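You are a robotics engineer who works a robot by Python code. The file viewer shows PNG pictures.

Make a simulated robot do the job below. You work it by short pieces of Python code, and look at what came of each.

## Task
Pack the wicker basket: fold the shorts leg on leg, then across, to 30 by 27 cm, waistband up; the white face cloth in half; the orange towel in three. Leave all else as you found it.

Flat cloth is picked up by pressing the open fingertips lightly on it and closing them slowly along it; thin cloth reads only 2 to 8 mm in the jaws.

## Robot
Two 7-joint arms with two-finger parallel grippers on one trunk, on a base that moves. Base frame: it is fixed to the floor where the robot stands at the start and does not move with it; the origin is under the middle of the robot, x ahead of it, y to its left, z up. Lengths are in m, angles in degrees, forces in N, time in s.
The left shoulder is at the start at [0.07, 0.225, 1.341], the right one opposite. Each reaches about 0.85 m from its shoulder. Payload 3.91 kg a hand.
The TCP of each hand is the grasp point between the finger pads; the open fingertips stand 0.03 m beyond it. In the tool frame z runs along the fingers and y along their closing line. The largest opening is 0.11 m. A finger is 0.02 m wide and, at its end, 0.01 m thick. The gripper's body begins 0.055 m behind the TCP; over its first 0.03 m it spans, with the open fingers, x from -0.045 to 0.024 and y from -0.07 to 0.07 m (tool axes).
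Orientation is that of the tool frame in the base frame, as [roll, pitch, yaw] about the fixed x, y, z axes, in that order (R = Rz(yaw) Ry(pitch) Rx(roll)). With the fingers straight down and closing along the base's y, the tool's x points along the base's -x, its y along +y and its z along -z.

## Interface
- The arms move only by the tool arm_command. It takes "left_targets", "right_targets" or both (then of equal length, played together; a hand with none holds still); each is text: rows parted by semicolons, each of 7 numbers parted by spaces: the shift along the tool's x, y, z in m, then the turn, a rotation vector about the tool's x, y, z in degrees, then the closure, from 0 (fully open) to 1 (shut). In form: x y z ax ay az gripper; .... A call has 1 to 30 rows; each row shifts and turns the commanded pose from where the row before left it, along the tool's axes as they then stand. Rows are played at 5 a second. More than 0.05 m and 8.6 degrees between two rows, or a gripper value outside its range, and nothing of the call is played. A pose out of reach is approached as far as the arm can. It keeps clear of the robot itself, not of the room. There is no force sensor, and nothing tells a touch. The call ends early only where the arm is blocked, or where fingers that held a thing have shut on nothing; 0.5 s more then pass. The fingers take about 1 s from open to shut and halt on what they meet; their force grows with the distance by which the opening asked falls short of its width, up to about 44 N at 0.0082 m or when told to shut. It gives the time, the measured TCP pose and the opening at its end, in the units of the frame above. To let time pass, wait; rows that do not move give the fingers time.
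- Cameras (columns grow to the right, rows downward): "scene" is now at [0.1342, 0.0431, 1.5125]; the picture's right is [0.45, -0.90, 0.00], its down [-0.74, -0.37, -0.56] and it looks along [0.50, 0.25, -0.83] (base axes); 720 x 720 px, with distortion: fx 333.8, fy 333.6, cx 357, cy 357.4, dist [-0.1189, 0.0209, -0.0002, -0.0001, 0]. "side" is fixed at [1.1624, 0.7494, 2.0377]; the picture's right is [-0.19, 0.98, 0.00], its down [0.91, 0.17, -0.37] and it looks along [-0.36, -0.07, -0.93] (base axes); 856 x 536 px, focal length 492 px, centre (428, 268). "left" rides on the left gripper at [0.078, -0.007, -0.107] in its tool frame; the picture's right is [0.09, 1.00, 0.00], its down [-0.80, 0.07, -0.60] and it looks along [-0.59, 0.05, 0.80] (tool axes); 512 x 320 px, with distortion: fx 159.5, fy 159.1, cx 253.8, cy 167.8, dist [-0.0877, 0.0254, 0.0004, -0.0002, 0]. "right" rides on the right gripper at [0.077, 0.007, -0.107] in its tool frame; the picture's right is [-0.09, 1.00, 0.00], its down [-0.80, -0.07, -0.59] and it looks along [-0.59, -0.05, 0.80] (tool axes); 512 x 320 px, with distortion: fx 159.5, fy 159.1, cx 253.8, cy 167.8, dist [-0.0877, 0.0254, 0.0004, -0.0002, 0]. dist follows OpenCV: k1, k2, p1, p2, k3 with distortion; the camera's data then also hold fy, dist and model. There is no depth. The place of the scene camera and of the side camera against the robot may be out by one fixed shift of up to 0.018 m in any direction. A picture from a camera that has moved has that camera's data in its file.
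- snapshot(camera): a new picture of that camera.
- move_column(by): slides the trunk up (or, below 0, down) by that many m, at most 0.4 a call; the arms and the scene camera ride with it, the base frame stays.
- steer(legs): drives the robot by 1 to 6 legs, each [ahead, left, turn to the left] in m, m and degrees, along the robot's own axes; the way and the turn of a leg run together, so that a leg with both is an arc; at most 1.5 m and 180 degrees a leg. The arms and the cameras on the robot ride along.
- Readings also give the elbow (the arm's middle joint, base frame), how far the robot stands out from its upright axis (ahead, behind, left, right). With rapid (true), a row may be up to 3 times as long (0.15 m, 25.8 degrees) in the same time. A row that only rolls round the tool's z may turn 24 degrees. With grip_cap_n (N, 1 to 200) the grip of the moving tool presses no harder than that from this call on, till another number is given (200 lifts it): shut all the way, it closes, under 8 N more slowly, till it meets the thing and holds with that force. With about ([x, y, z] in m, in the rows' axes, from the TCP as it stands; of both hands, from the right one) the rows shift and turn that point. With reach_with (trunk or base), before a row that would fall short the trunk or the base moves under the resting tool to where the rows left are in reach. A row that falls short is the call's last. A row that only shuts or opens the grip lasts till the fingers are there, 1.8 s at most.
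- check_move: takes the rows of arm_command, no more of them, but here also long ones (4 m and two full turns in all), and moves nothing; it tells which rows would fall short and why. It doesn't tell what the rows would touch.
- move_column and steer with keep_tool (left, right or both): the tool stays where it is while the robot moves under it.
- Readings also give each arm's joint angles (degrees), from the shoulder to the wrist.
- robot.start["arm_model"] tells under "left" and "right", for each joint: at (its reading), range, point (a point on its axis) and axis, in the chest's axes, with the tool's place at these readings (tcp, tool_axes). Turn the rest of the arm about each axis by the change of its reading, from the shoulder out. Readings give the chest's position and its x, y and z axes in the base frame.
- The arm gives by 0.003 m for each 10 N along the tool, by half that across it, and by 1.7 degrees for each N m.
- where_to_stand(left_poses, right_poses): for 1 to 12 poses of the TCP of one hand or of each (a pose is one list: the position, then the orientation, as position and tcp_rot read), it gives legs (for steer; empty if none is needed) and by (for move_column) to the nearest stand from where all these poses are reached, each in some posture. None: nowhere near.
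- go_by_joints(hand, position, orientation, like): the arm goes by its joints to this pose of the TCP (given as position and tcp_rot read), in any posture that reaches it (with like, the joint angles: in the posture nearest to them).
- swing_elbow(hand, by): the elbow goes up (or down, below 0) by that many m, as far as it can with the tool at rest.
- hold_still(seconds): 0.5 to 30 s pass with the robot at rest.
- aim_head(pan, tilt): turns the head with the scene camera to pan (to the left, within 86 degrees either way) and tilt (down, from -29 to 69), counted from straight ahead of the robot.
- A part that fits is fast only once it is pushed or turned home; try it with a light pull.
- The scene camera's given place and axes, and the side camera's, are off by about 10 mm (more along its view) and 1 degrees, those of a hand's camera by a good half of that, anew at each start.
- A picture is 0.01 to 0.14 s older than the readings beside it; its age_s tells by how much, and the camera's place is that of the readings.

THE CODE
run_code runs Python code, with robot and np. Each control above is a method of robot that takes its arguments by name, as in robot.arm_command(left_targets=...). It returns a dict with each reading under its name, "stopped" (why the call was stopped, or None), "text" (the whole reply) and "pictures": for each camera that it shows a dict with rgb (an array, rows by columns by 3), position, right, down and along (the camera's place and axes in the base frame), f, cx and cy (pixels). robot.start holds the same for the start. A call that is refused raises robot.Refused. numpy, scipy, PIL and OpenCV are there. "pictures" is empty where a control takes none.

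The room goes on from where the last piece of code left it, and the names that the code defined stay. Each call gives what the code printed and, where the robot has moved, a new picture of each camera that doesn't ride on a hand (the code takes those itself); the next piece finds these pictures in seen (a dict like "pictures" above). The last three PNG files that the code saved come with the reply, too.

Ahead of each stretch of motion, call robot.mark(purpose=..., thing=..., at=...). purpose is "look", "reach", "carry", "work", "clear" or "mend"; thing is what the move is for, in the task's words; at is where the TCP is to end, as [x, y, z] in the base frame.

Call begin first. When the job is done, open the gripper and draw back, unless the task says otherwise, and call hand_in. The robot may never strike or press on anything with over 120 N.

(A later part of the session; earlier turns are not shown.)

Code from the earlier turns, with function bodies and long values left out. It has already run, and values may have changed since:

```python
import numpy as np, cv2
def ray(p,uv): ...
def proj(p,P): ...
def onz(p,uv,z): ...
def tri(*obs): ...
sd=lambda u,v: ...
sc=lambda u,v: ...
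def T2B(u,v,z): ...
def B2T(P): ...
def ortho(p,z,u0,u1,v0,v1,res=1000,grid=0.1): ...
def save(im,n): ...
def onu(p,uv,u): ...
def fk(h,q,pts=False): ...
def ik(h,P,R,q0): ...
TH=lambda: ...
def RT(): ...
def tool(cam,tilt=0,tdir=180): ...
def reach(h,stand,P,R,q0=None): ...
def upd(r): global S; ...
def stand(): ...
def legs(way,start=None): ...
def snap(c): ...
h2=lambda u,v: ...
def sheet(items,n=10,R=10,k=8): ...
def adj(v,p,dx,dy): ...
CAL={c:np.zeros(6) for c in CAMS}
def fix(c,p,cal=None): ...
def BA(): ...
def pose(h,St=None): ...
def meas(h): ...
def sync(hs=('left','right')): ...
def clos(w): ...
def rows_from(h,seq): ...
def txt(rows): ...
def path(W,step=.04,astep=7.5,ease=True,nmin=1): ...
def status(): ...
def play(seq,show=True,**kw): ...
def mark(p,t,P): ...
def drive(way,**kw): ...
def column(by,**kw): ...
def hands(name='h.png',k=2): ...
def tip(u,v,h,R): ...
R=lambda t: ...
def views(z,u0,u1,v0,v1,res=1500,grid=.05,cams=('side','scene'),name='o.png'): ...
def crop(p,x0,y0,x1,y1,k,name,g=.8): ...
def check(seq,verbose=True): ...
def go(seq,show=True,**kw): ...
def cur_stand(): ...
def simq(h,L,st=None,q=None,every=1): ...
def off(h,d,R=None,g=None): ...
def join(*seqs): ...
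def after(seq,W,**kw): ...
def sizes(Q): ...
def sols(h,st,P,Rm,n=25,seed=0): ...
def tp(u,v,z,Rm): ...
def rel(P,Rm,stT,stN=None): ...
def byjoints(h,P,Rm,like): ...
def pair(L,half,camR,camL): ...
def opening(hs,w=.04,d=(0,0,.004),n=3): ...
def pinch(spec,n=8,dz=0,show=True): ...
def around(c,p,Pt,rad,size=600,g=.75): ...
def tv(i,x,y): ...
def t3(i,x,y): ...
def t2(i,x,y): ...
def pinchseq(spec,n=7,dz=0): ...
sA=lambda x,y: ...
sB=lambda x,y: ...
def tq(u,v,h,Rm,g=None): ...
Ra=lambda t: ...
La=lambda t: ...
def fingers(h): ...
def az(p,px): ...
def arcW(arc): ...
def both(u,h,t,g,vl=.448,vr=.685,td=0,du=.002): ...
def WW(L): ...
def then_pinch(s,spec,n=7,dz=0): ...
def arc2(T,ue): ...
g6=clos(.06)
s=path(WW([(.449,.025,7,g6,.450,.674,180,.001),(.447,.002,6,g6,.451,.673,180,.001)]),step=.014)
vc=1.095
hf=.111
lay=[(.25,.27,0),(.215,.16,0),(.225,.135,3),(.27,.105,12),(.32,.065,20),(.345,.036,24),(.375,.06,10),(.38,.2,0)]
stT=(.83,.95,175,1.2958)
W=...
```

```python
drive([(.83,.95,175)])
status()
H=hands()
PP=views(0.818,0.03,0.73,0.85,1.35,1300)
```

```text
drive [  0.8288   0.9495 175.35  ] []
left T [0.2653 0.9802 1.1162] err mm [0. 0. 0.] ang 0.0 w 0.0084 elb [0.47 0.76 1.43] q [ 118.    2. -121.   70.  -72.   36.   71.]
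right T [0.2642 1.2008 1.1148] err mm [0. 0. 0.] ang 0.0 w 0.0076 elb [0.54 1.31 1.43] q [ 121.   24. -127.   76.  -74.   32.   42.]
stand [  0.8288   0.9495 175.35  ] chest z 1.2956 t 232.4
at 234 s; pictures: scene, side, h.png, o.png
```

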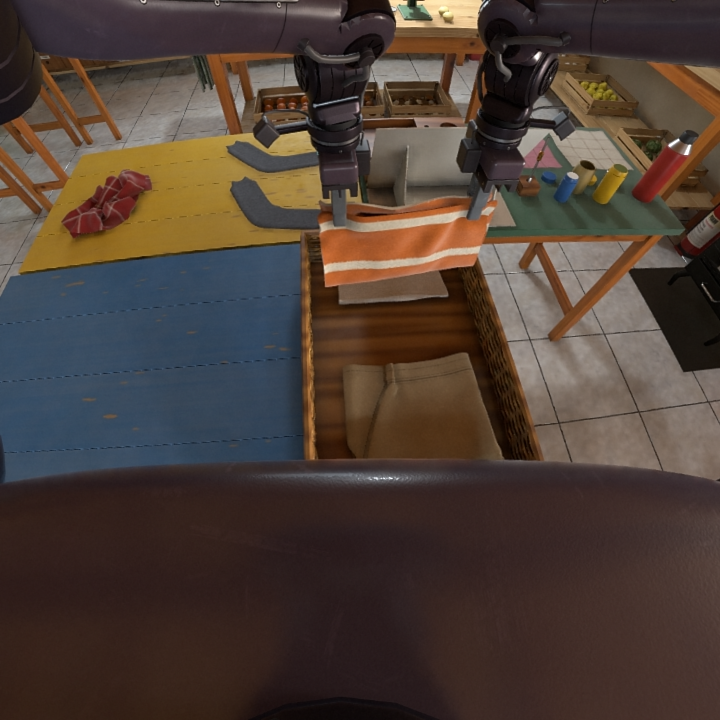

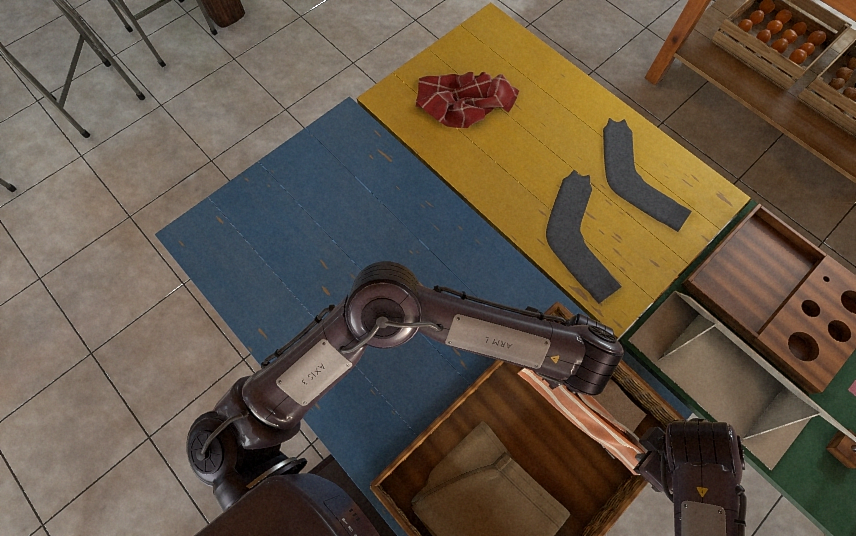

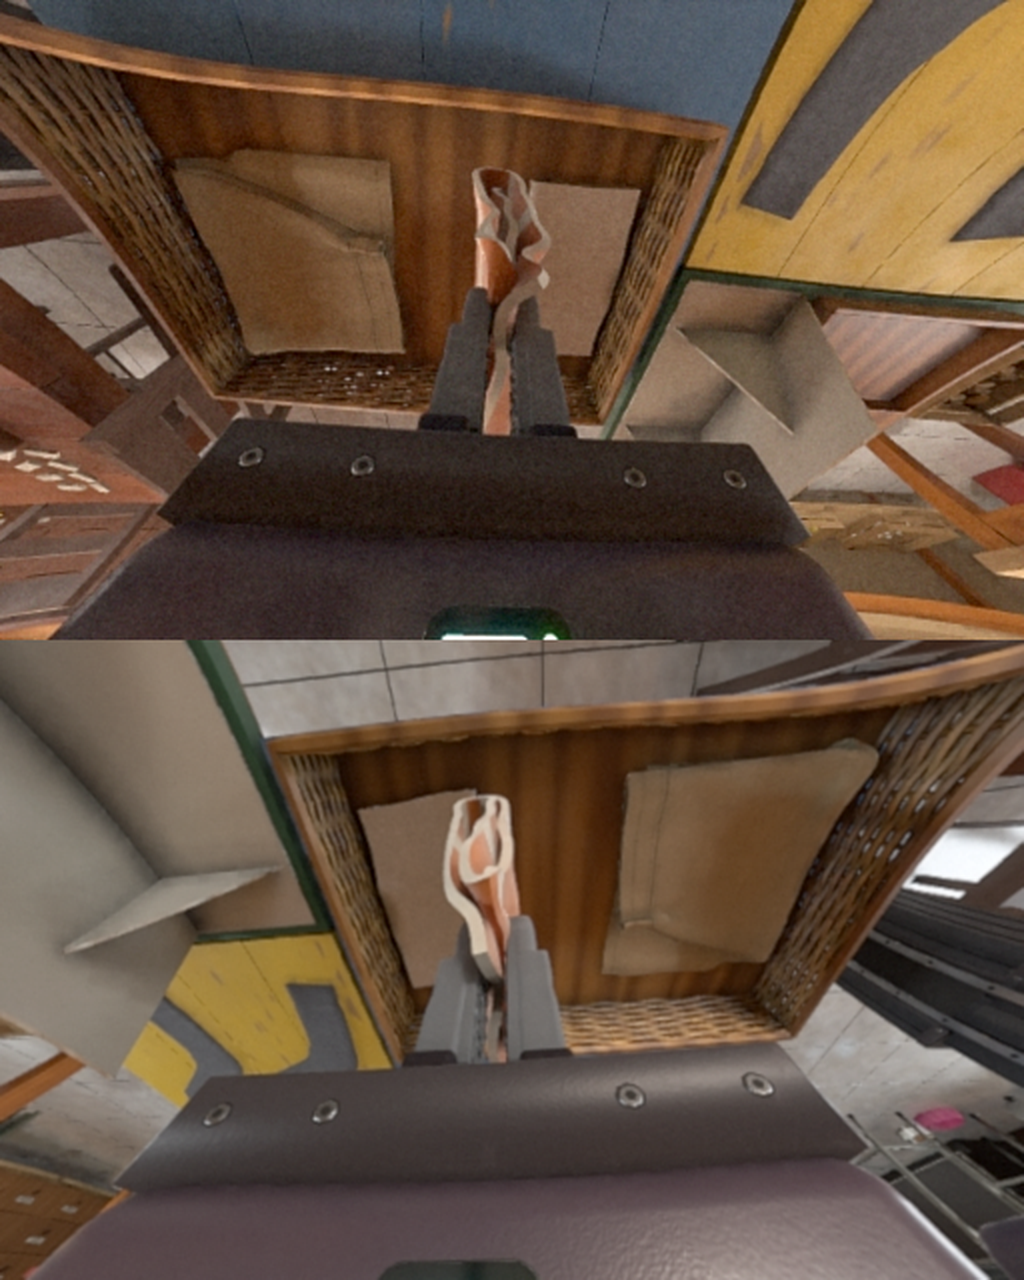

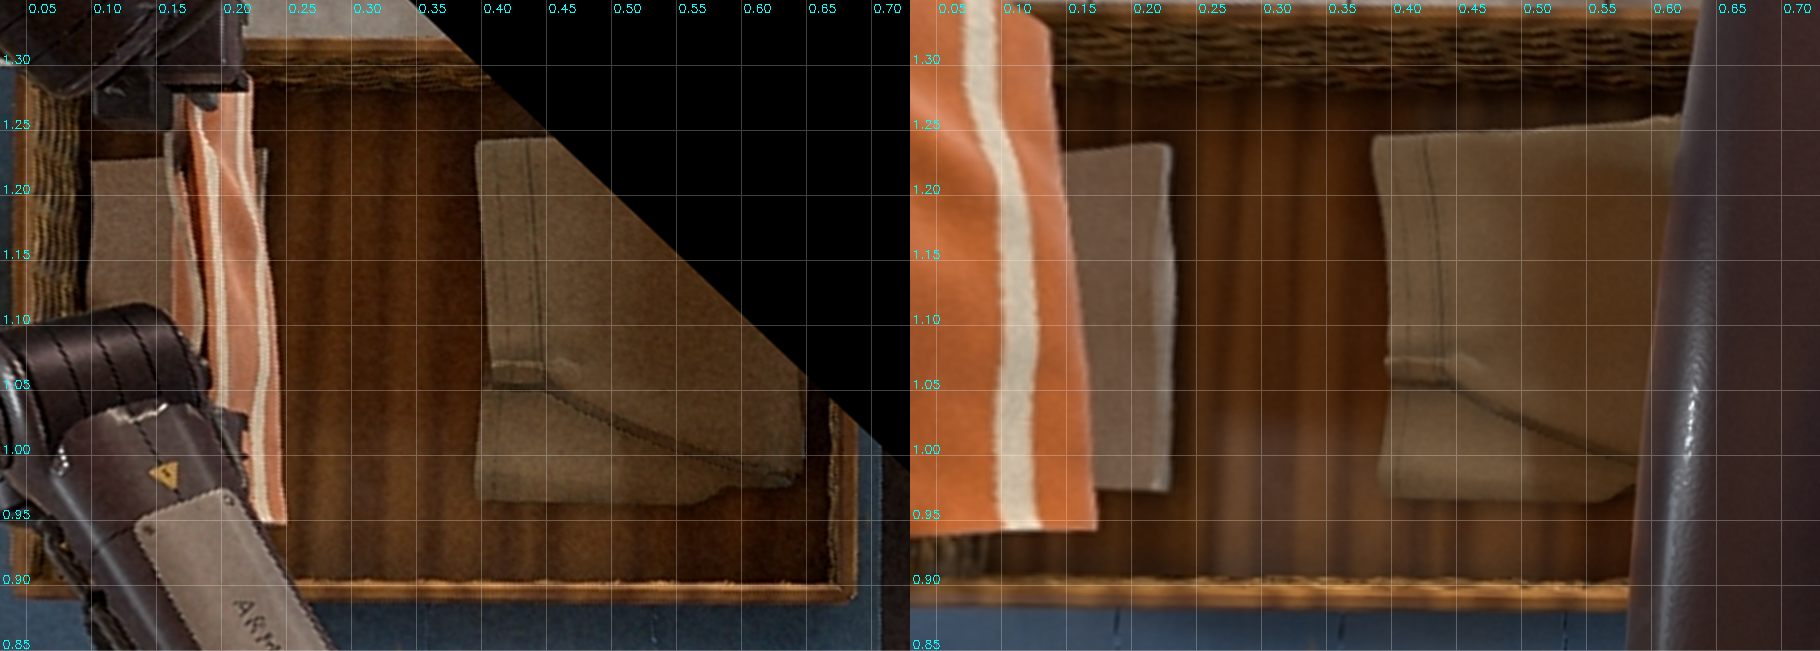

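```python
sc=fix('scene',PP['scene']);pl=fix('left',H['left']) if 'left' in CAL else H['left'];pr=fix('right',H['right']) if 'right' in CAL else H['right']
X,e=tri((sc,(326,287)),(pl,(475/2,174/2)));print(np.round(B2T(X),4),e)
X,e=tri((sc,(475,265)),(pr,(503/2,(800-640)/2)));print(np.round(B2T(X),4),e)
save(crop(PP['scene'],290,170,520,320,5,None),'c.png')
```

```text
[0.2885 0.9477 0.9554] [0.002716989860519028, 0.0027169898605190765]
[0.2733 1.2387 0.9786] [0.00608852012870837, 0.006088520128708045]
at 234 s; pictures: c.png
```

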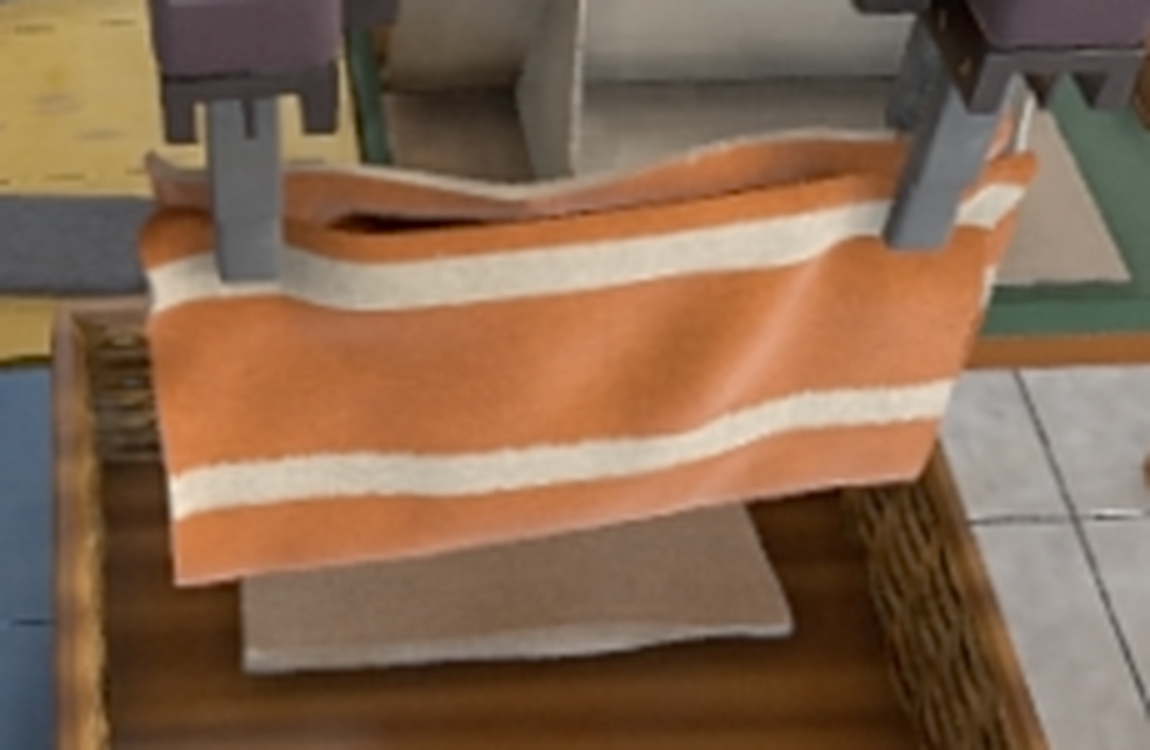

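```python
vl,vr=.983,1.205
L=[(.235,.235,0,0),(.212,.175,0,0),(.216,.146,1,0),(.243,.132,5,.001),(.278,.116,10,.002),(.311,.092,15,.003),(.335,.062,20,.004),(.346,.037,23,.004)]
s=path(WW([(u,h,t,1,vl,vr,180,du) for u,h,t,du in L]),step=.02)
mark('carry','orange towel',(.354,1.094,.865))
go(s)
H=hands()
PP=views(0.825,0.03,0.73,0.85,1.35,1300)
```

```text
["left joints allow a turn about the tool's z of: [280.0, -280.0]", "right joints allow a turn about the tool's z of: [140.0, -220.0]"]
left T [0.3587 0.9829 0.8654] err mm [ 0.5 -0.1  0.1] ang 0.7 w 0.008 elb [0.44 0.75 1.28] q [  90.    4. -126.   93.  -55.  -24.   92.]
right T [0.3504 1.2047 0.8654] err mm [ 0.2 -0.3  0.1] ang 0.4 w 0.0076 elb [0.58 1.41 1.28] q [  88.   47. -125.  104.  -38.  -26.   44.]
stand [  0.8287   0.9499 175.35  ] chest z 1.2963 t 238.2
at 238 s; pictures: scene, side, h.png, o.png
```

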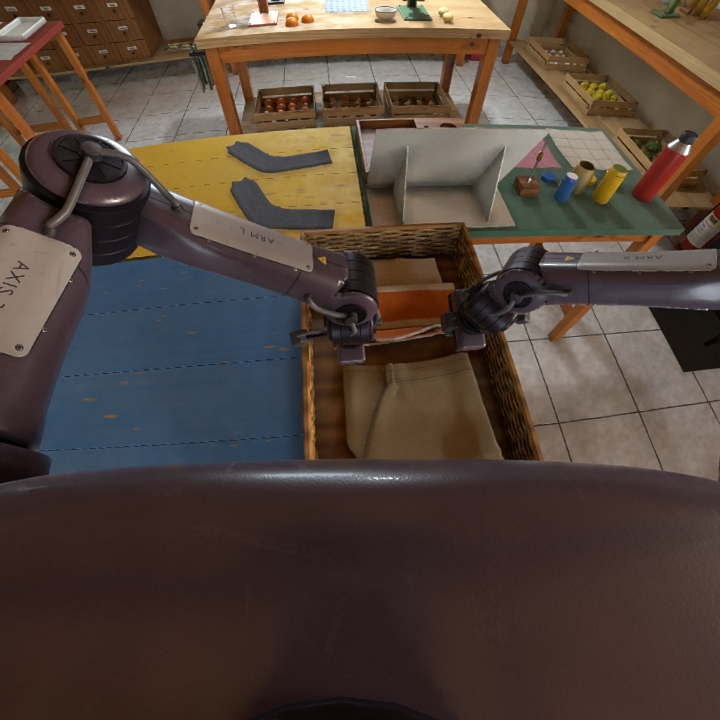

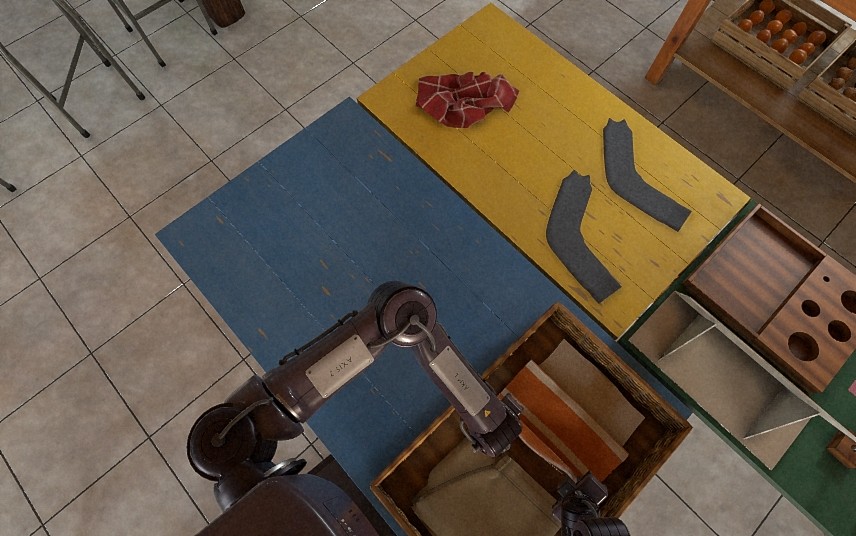

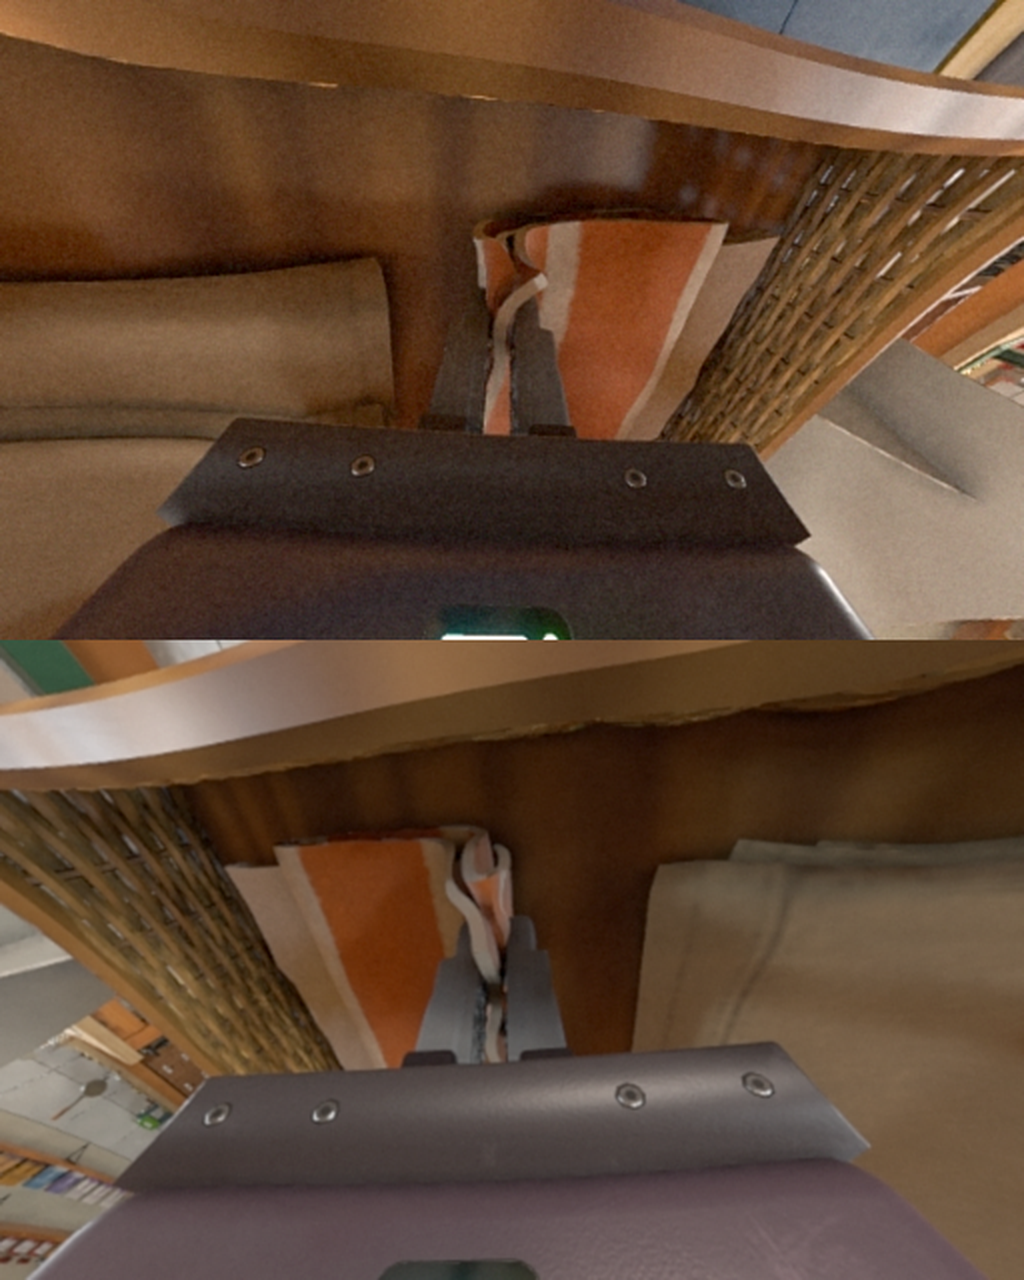

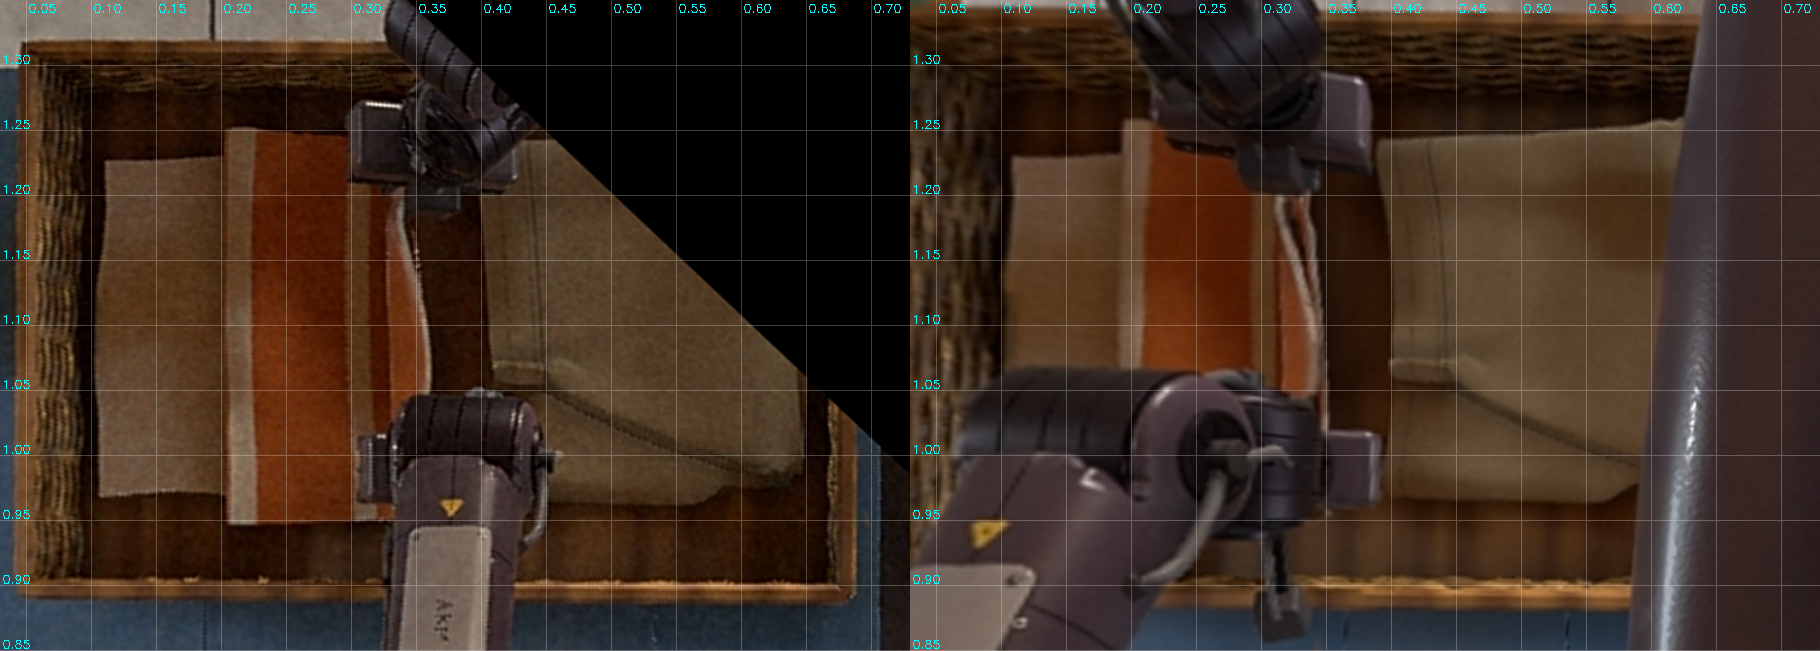

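```python
mark('clear','orange towel',(.385,1.094,.93))
L=[(.351,.036,24,clos(.015)),(.357,.037,24,clos(.032)),(.367,.043,21,clos(.055)),(.381,.058,14,clos(.065)),(.388,.095,6,clos(.07))]
s=path(WW([(u,h,t,g,vl,vr,180,.003) for u,h,t,g in L]),step=.013,astep=4,nmin=8)
go(s)
H=hands()
PP=views(0.825,0.03,0.73,0.85,1.35,1300)
```

```text
["left joints allow a turn about the tool's z of: [280.0, -90.0]", "right joints allow a turn about the tool's z of: [120.0, -230.0]"]
left T [0.3921 0.9818 0.9251] err mm [-1.1 -1.2  0.2] ang 0.2 w 0.0688 elb [0.44 0.73 1.32] q [  96.    9. -118.   97.  -63.   -4.   91.]
right T [0.3855 1.2026 0.9251] err mm [-1.7 -2.4  0.2] ang 0.1 w 0.0696 elb [0.58 1.41 1.31] q [  95.   48. -118.  106.  -62.   -8.   52.]
stand [  0.8287   0.9499 175.35  ] chest z 1.2995 t 241.1
at 241 s; pictures: scene, side, h.png, o.png
```

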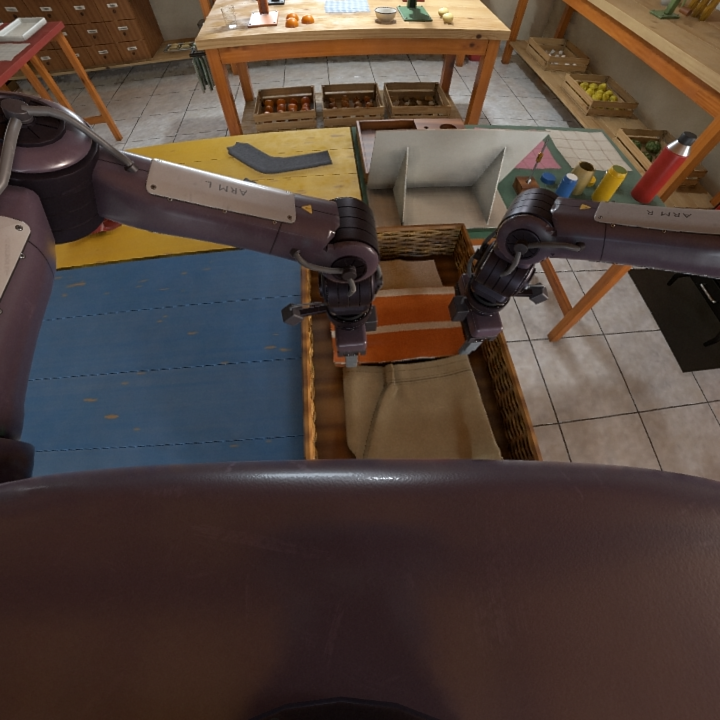

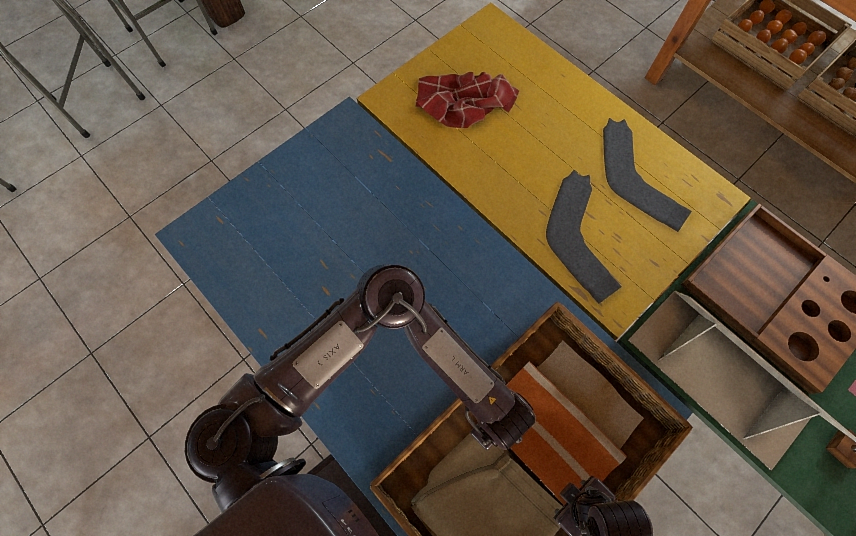

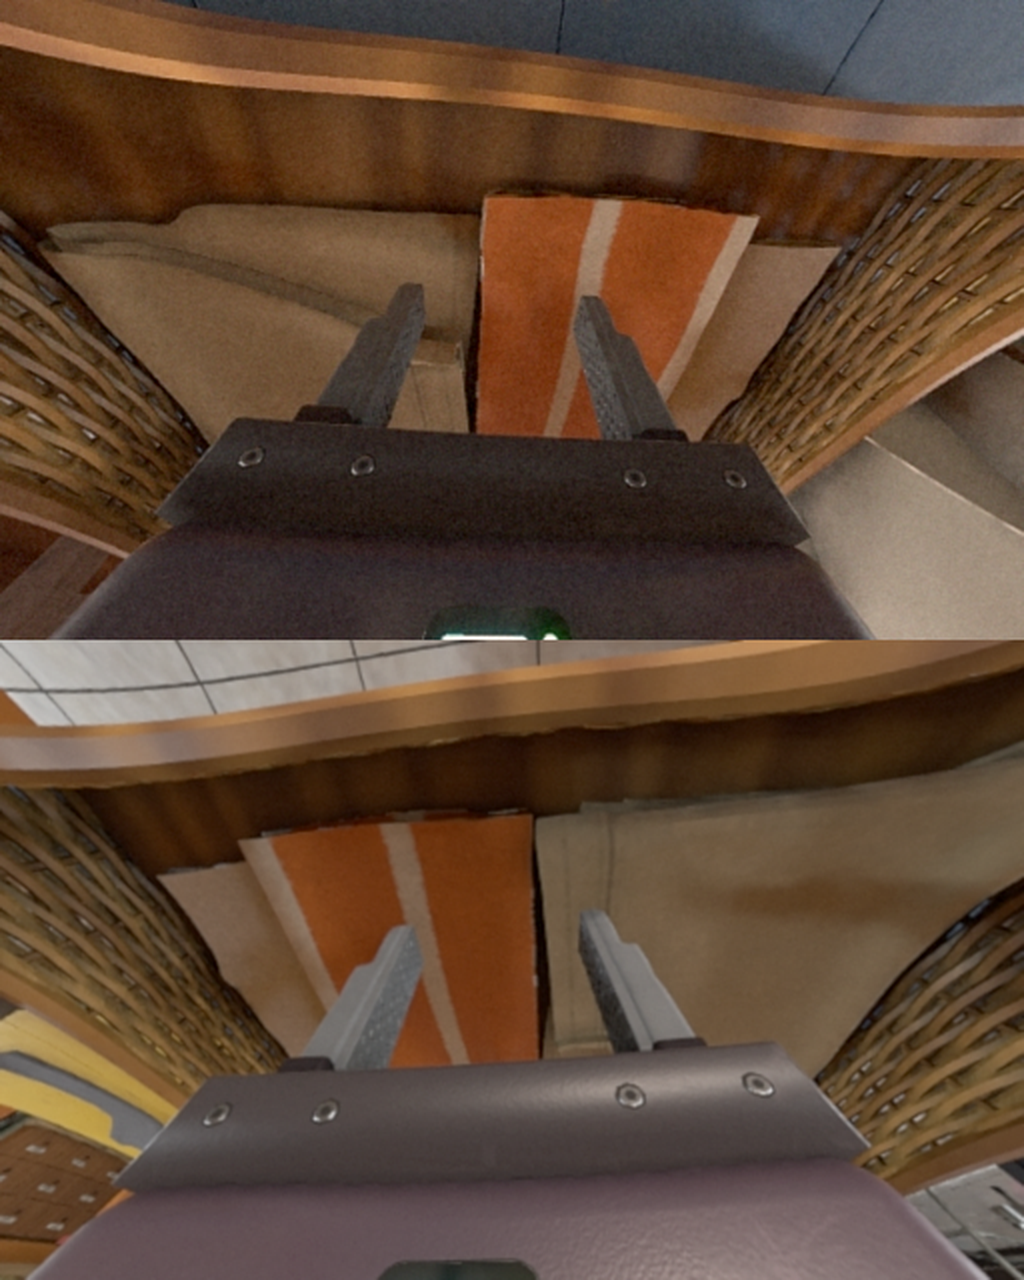

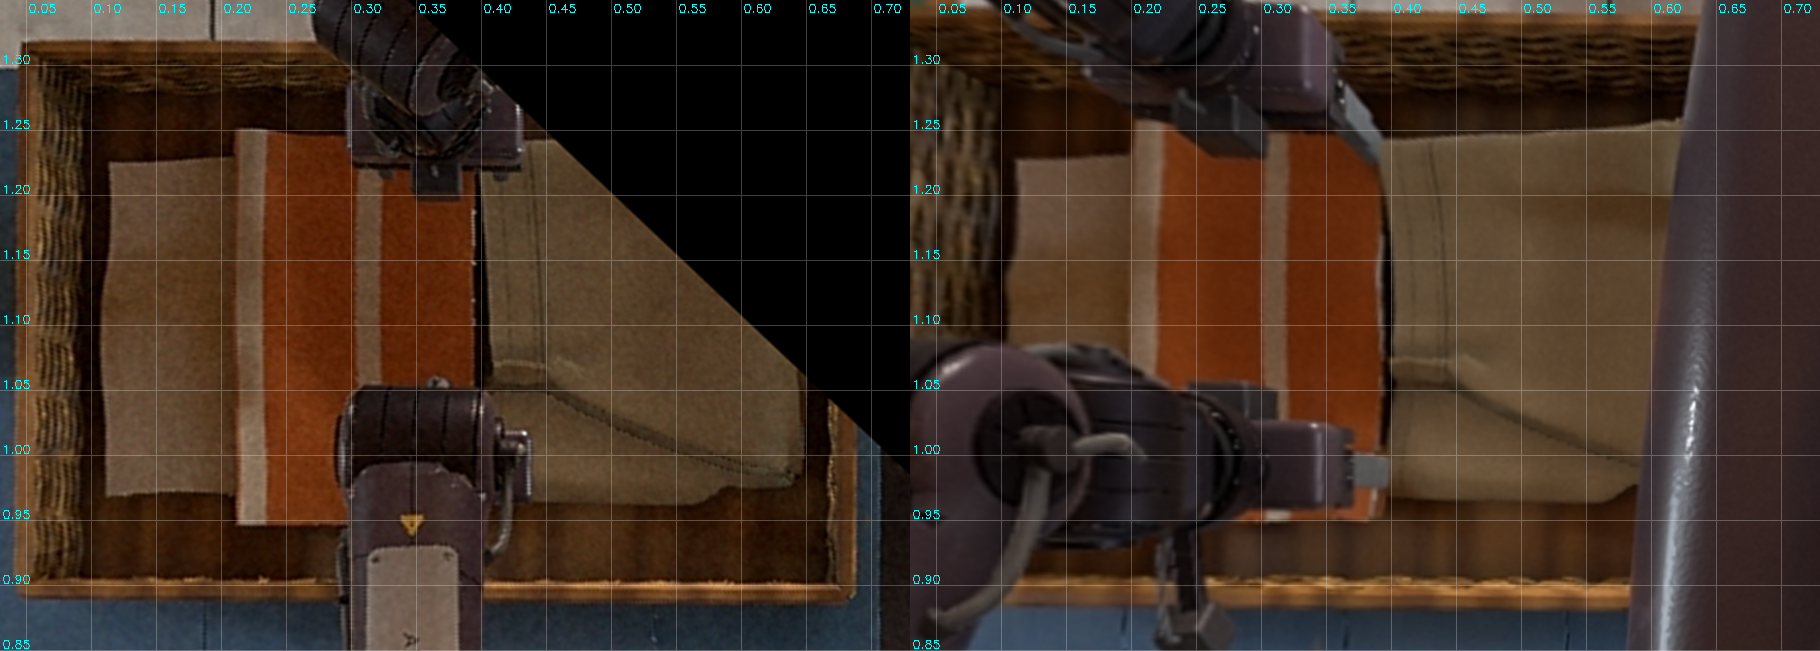

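```python
W={'left':[tq(.40,.975,.17,tool(-90),clos(.09)),tq(.44,.80,.27,tool(-90),0)],
   'right':[tq(.395,1.21,.17,tool(90),clos(.09)),tq(.44,1.32,.27,tool(90),0)]}
s=path(W,step=.04)
mark('clear','wicker basket',(.44,1.32,1.10))
go(s)
H=hands()
PP=views(0.825,0.03,0.73,0.85,1.35,1300)
save(crop(PP['scene'],270,200,570,480,4,None,g=.7),'c.png')
```

```text
["left joints allow a turn about the tool's z of: [260.0, -90.0]", "right joints allow a turn about the tool's z of: [130.0, -210.0]"]
left T [0.4392 0.7979 1.1001] err mm [-0.8 -2.1  0.1] ang 0.3 w 0.1084 elb [0.56 0.54 1.43] q [ 132.   48. -122.  130.  -73.   21.   82.]
right T [0.4394 1.3176 1.1009] err mm [-0.6 -2.4  0.9] ang 0.1 w 0.1088 elb [0.7  1.46 1.38] q [ 137.   66. -132.  115.  -84.   16.   39.]
stand [  0.8287   0.9499 175.35  ] chest z 1.2951 t 244.1
at 244 s; pictures: scene, side, h.png, o.png, c.png
```

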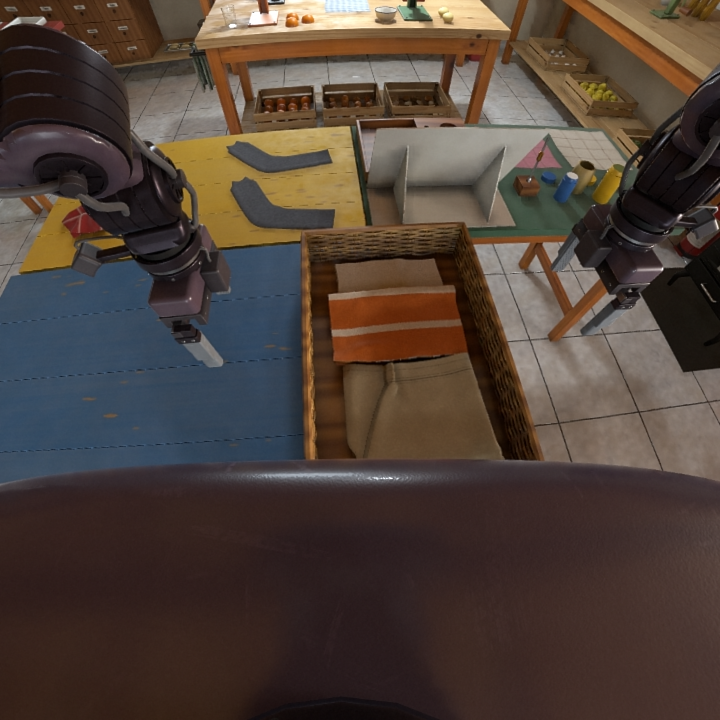

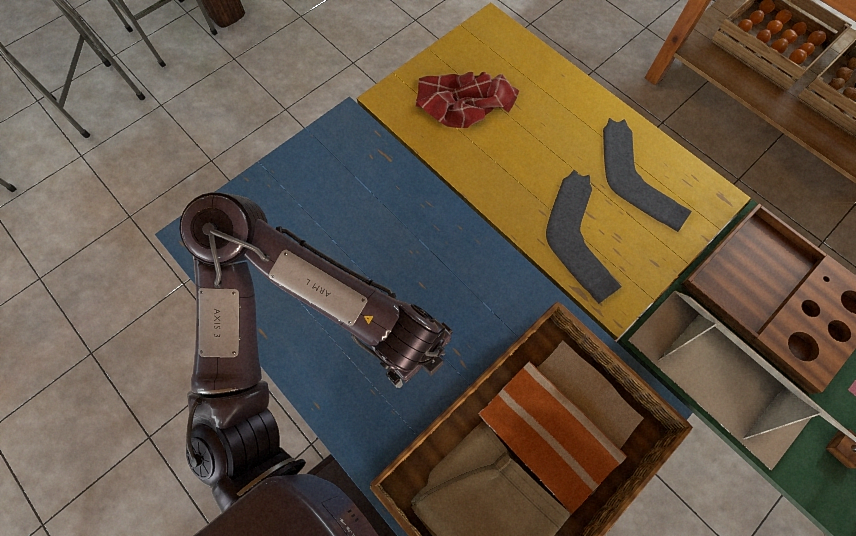

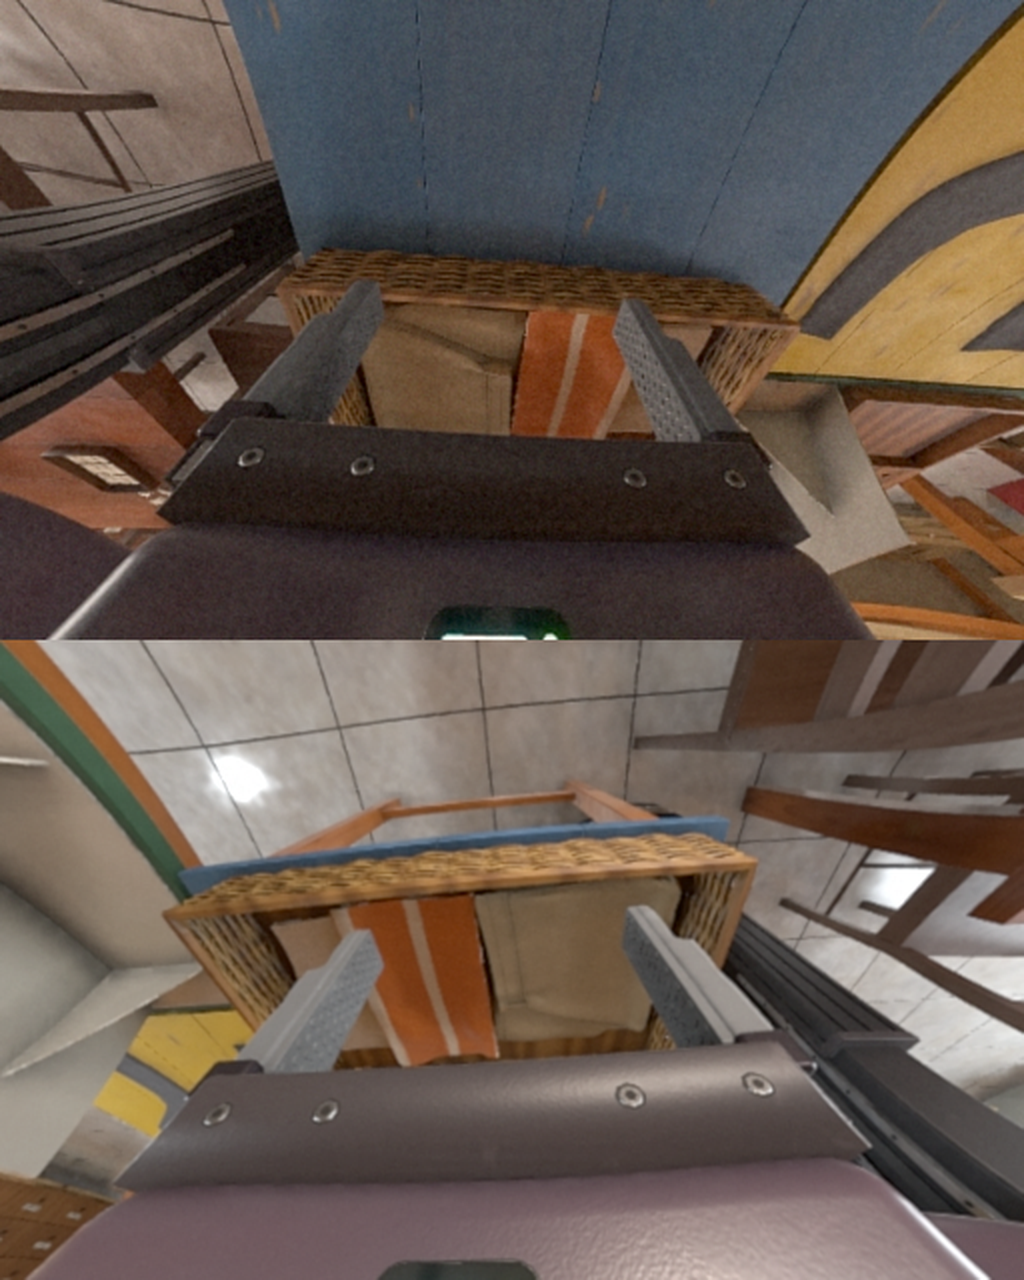

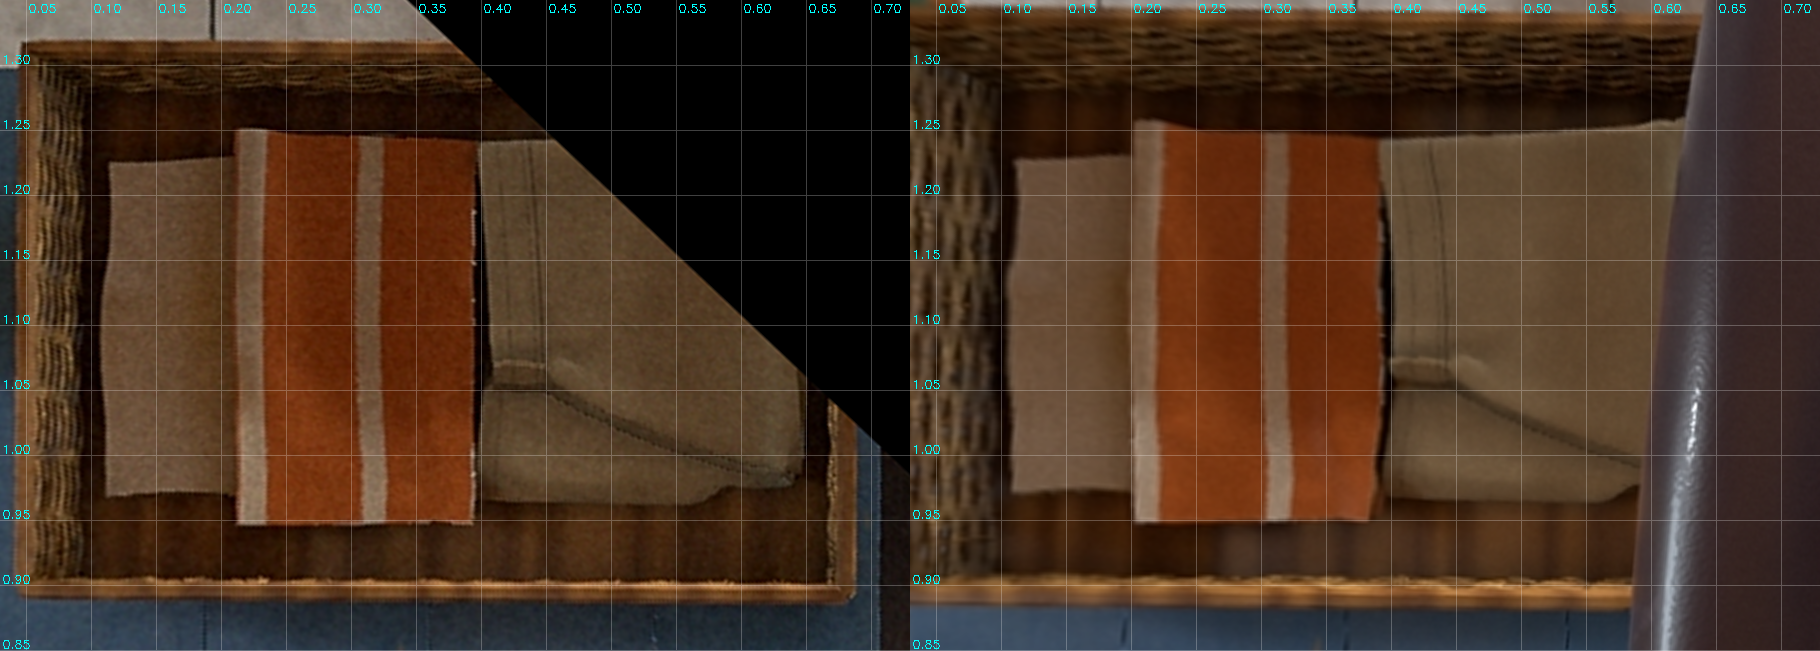

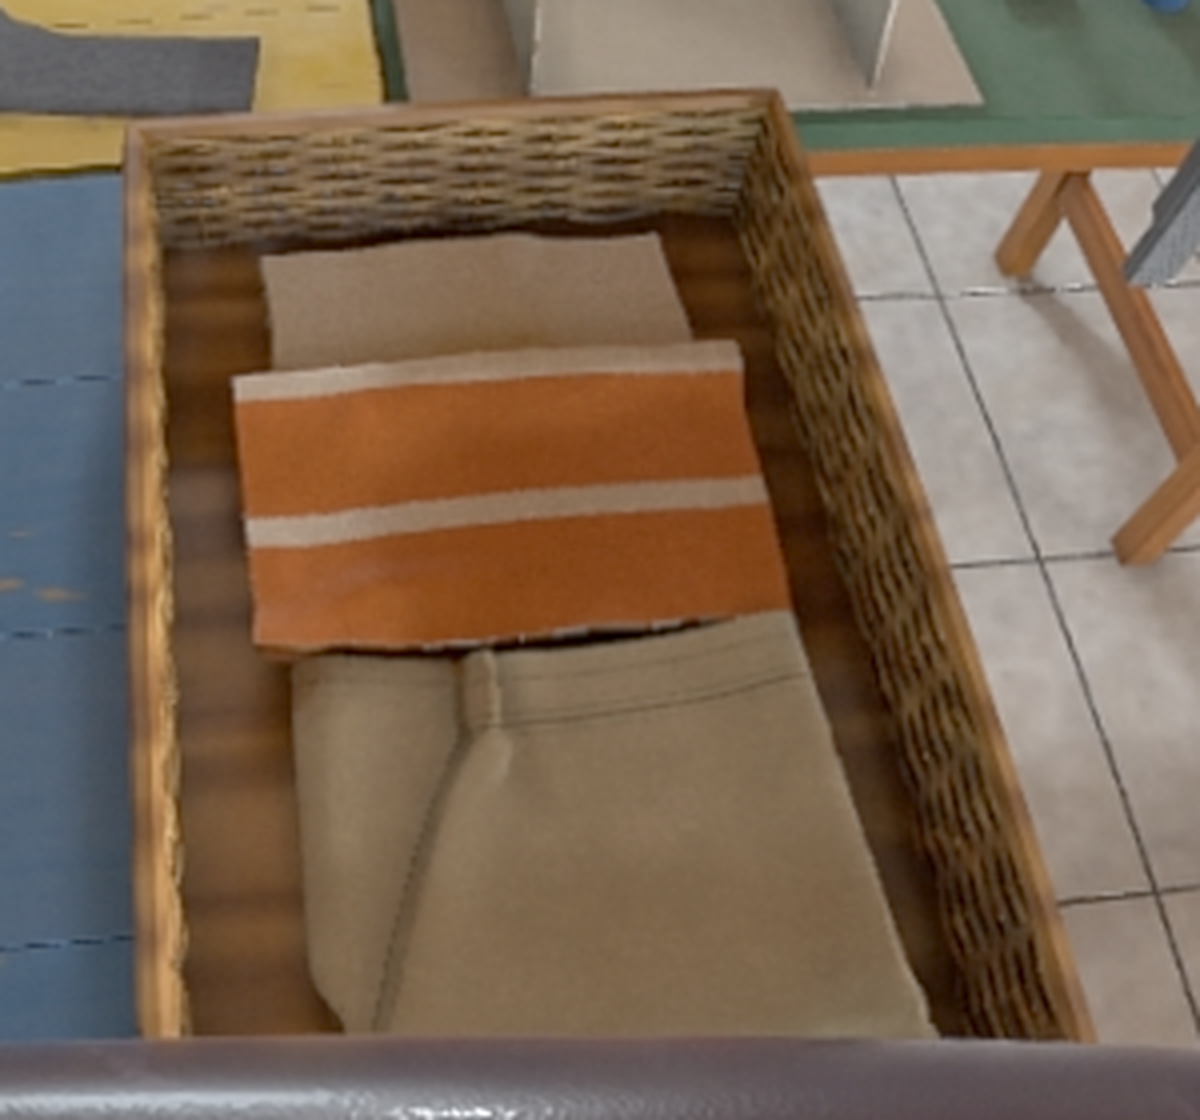

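```python
a=robot.start['pictures']['side']['rgb'];b=snap('side')['rgb']
save(np.vstack([a,b]),'s.png')
```

```text
at 244 s; pictures: s.png
```

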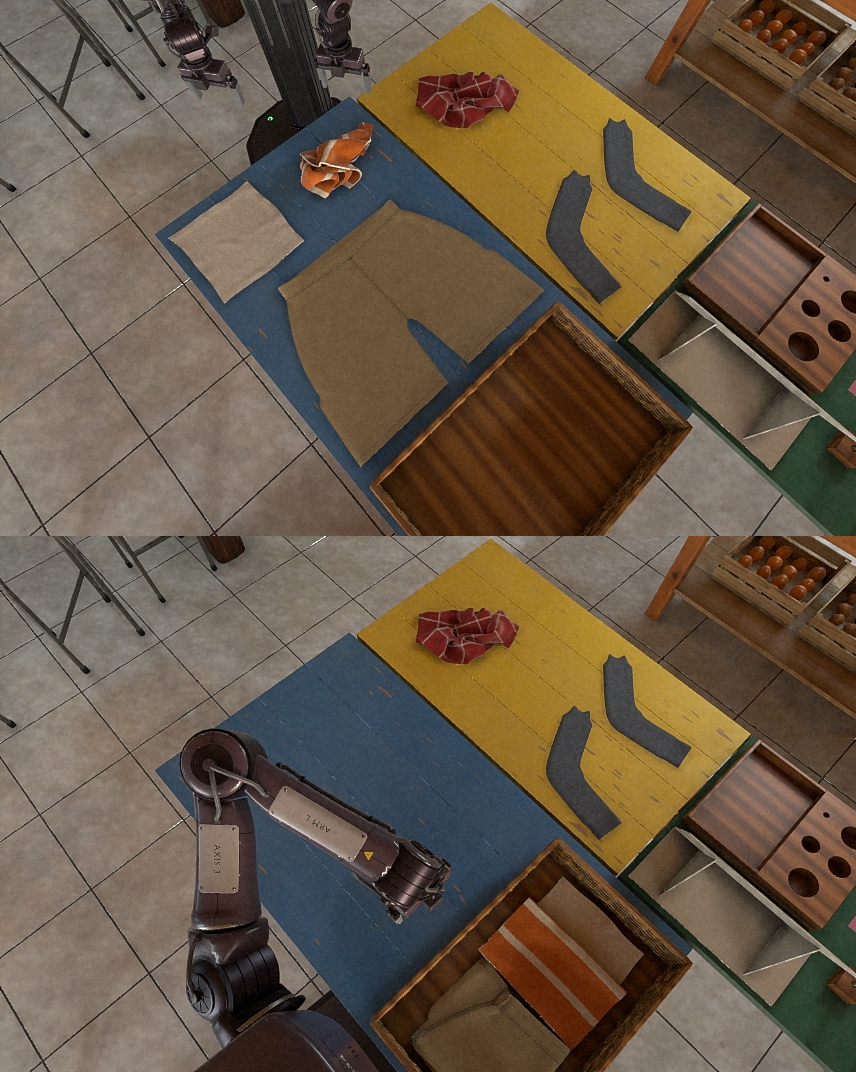

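Request:
hand_in()

```text
Handed in.
```

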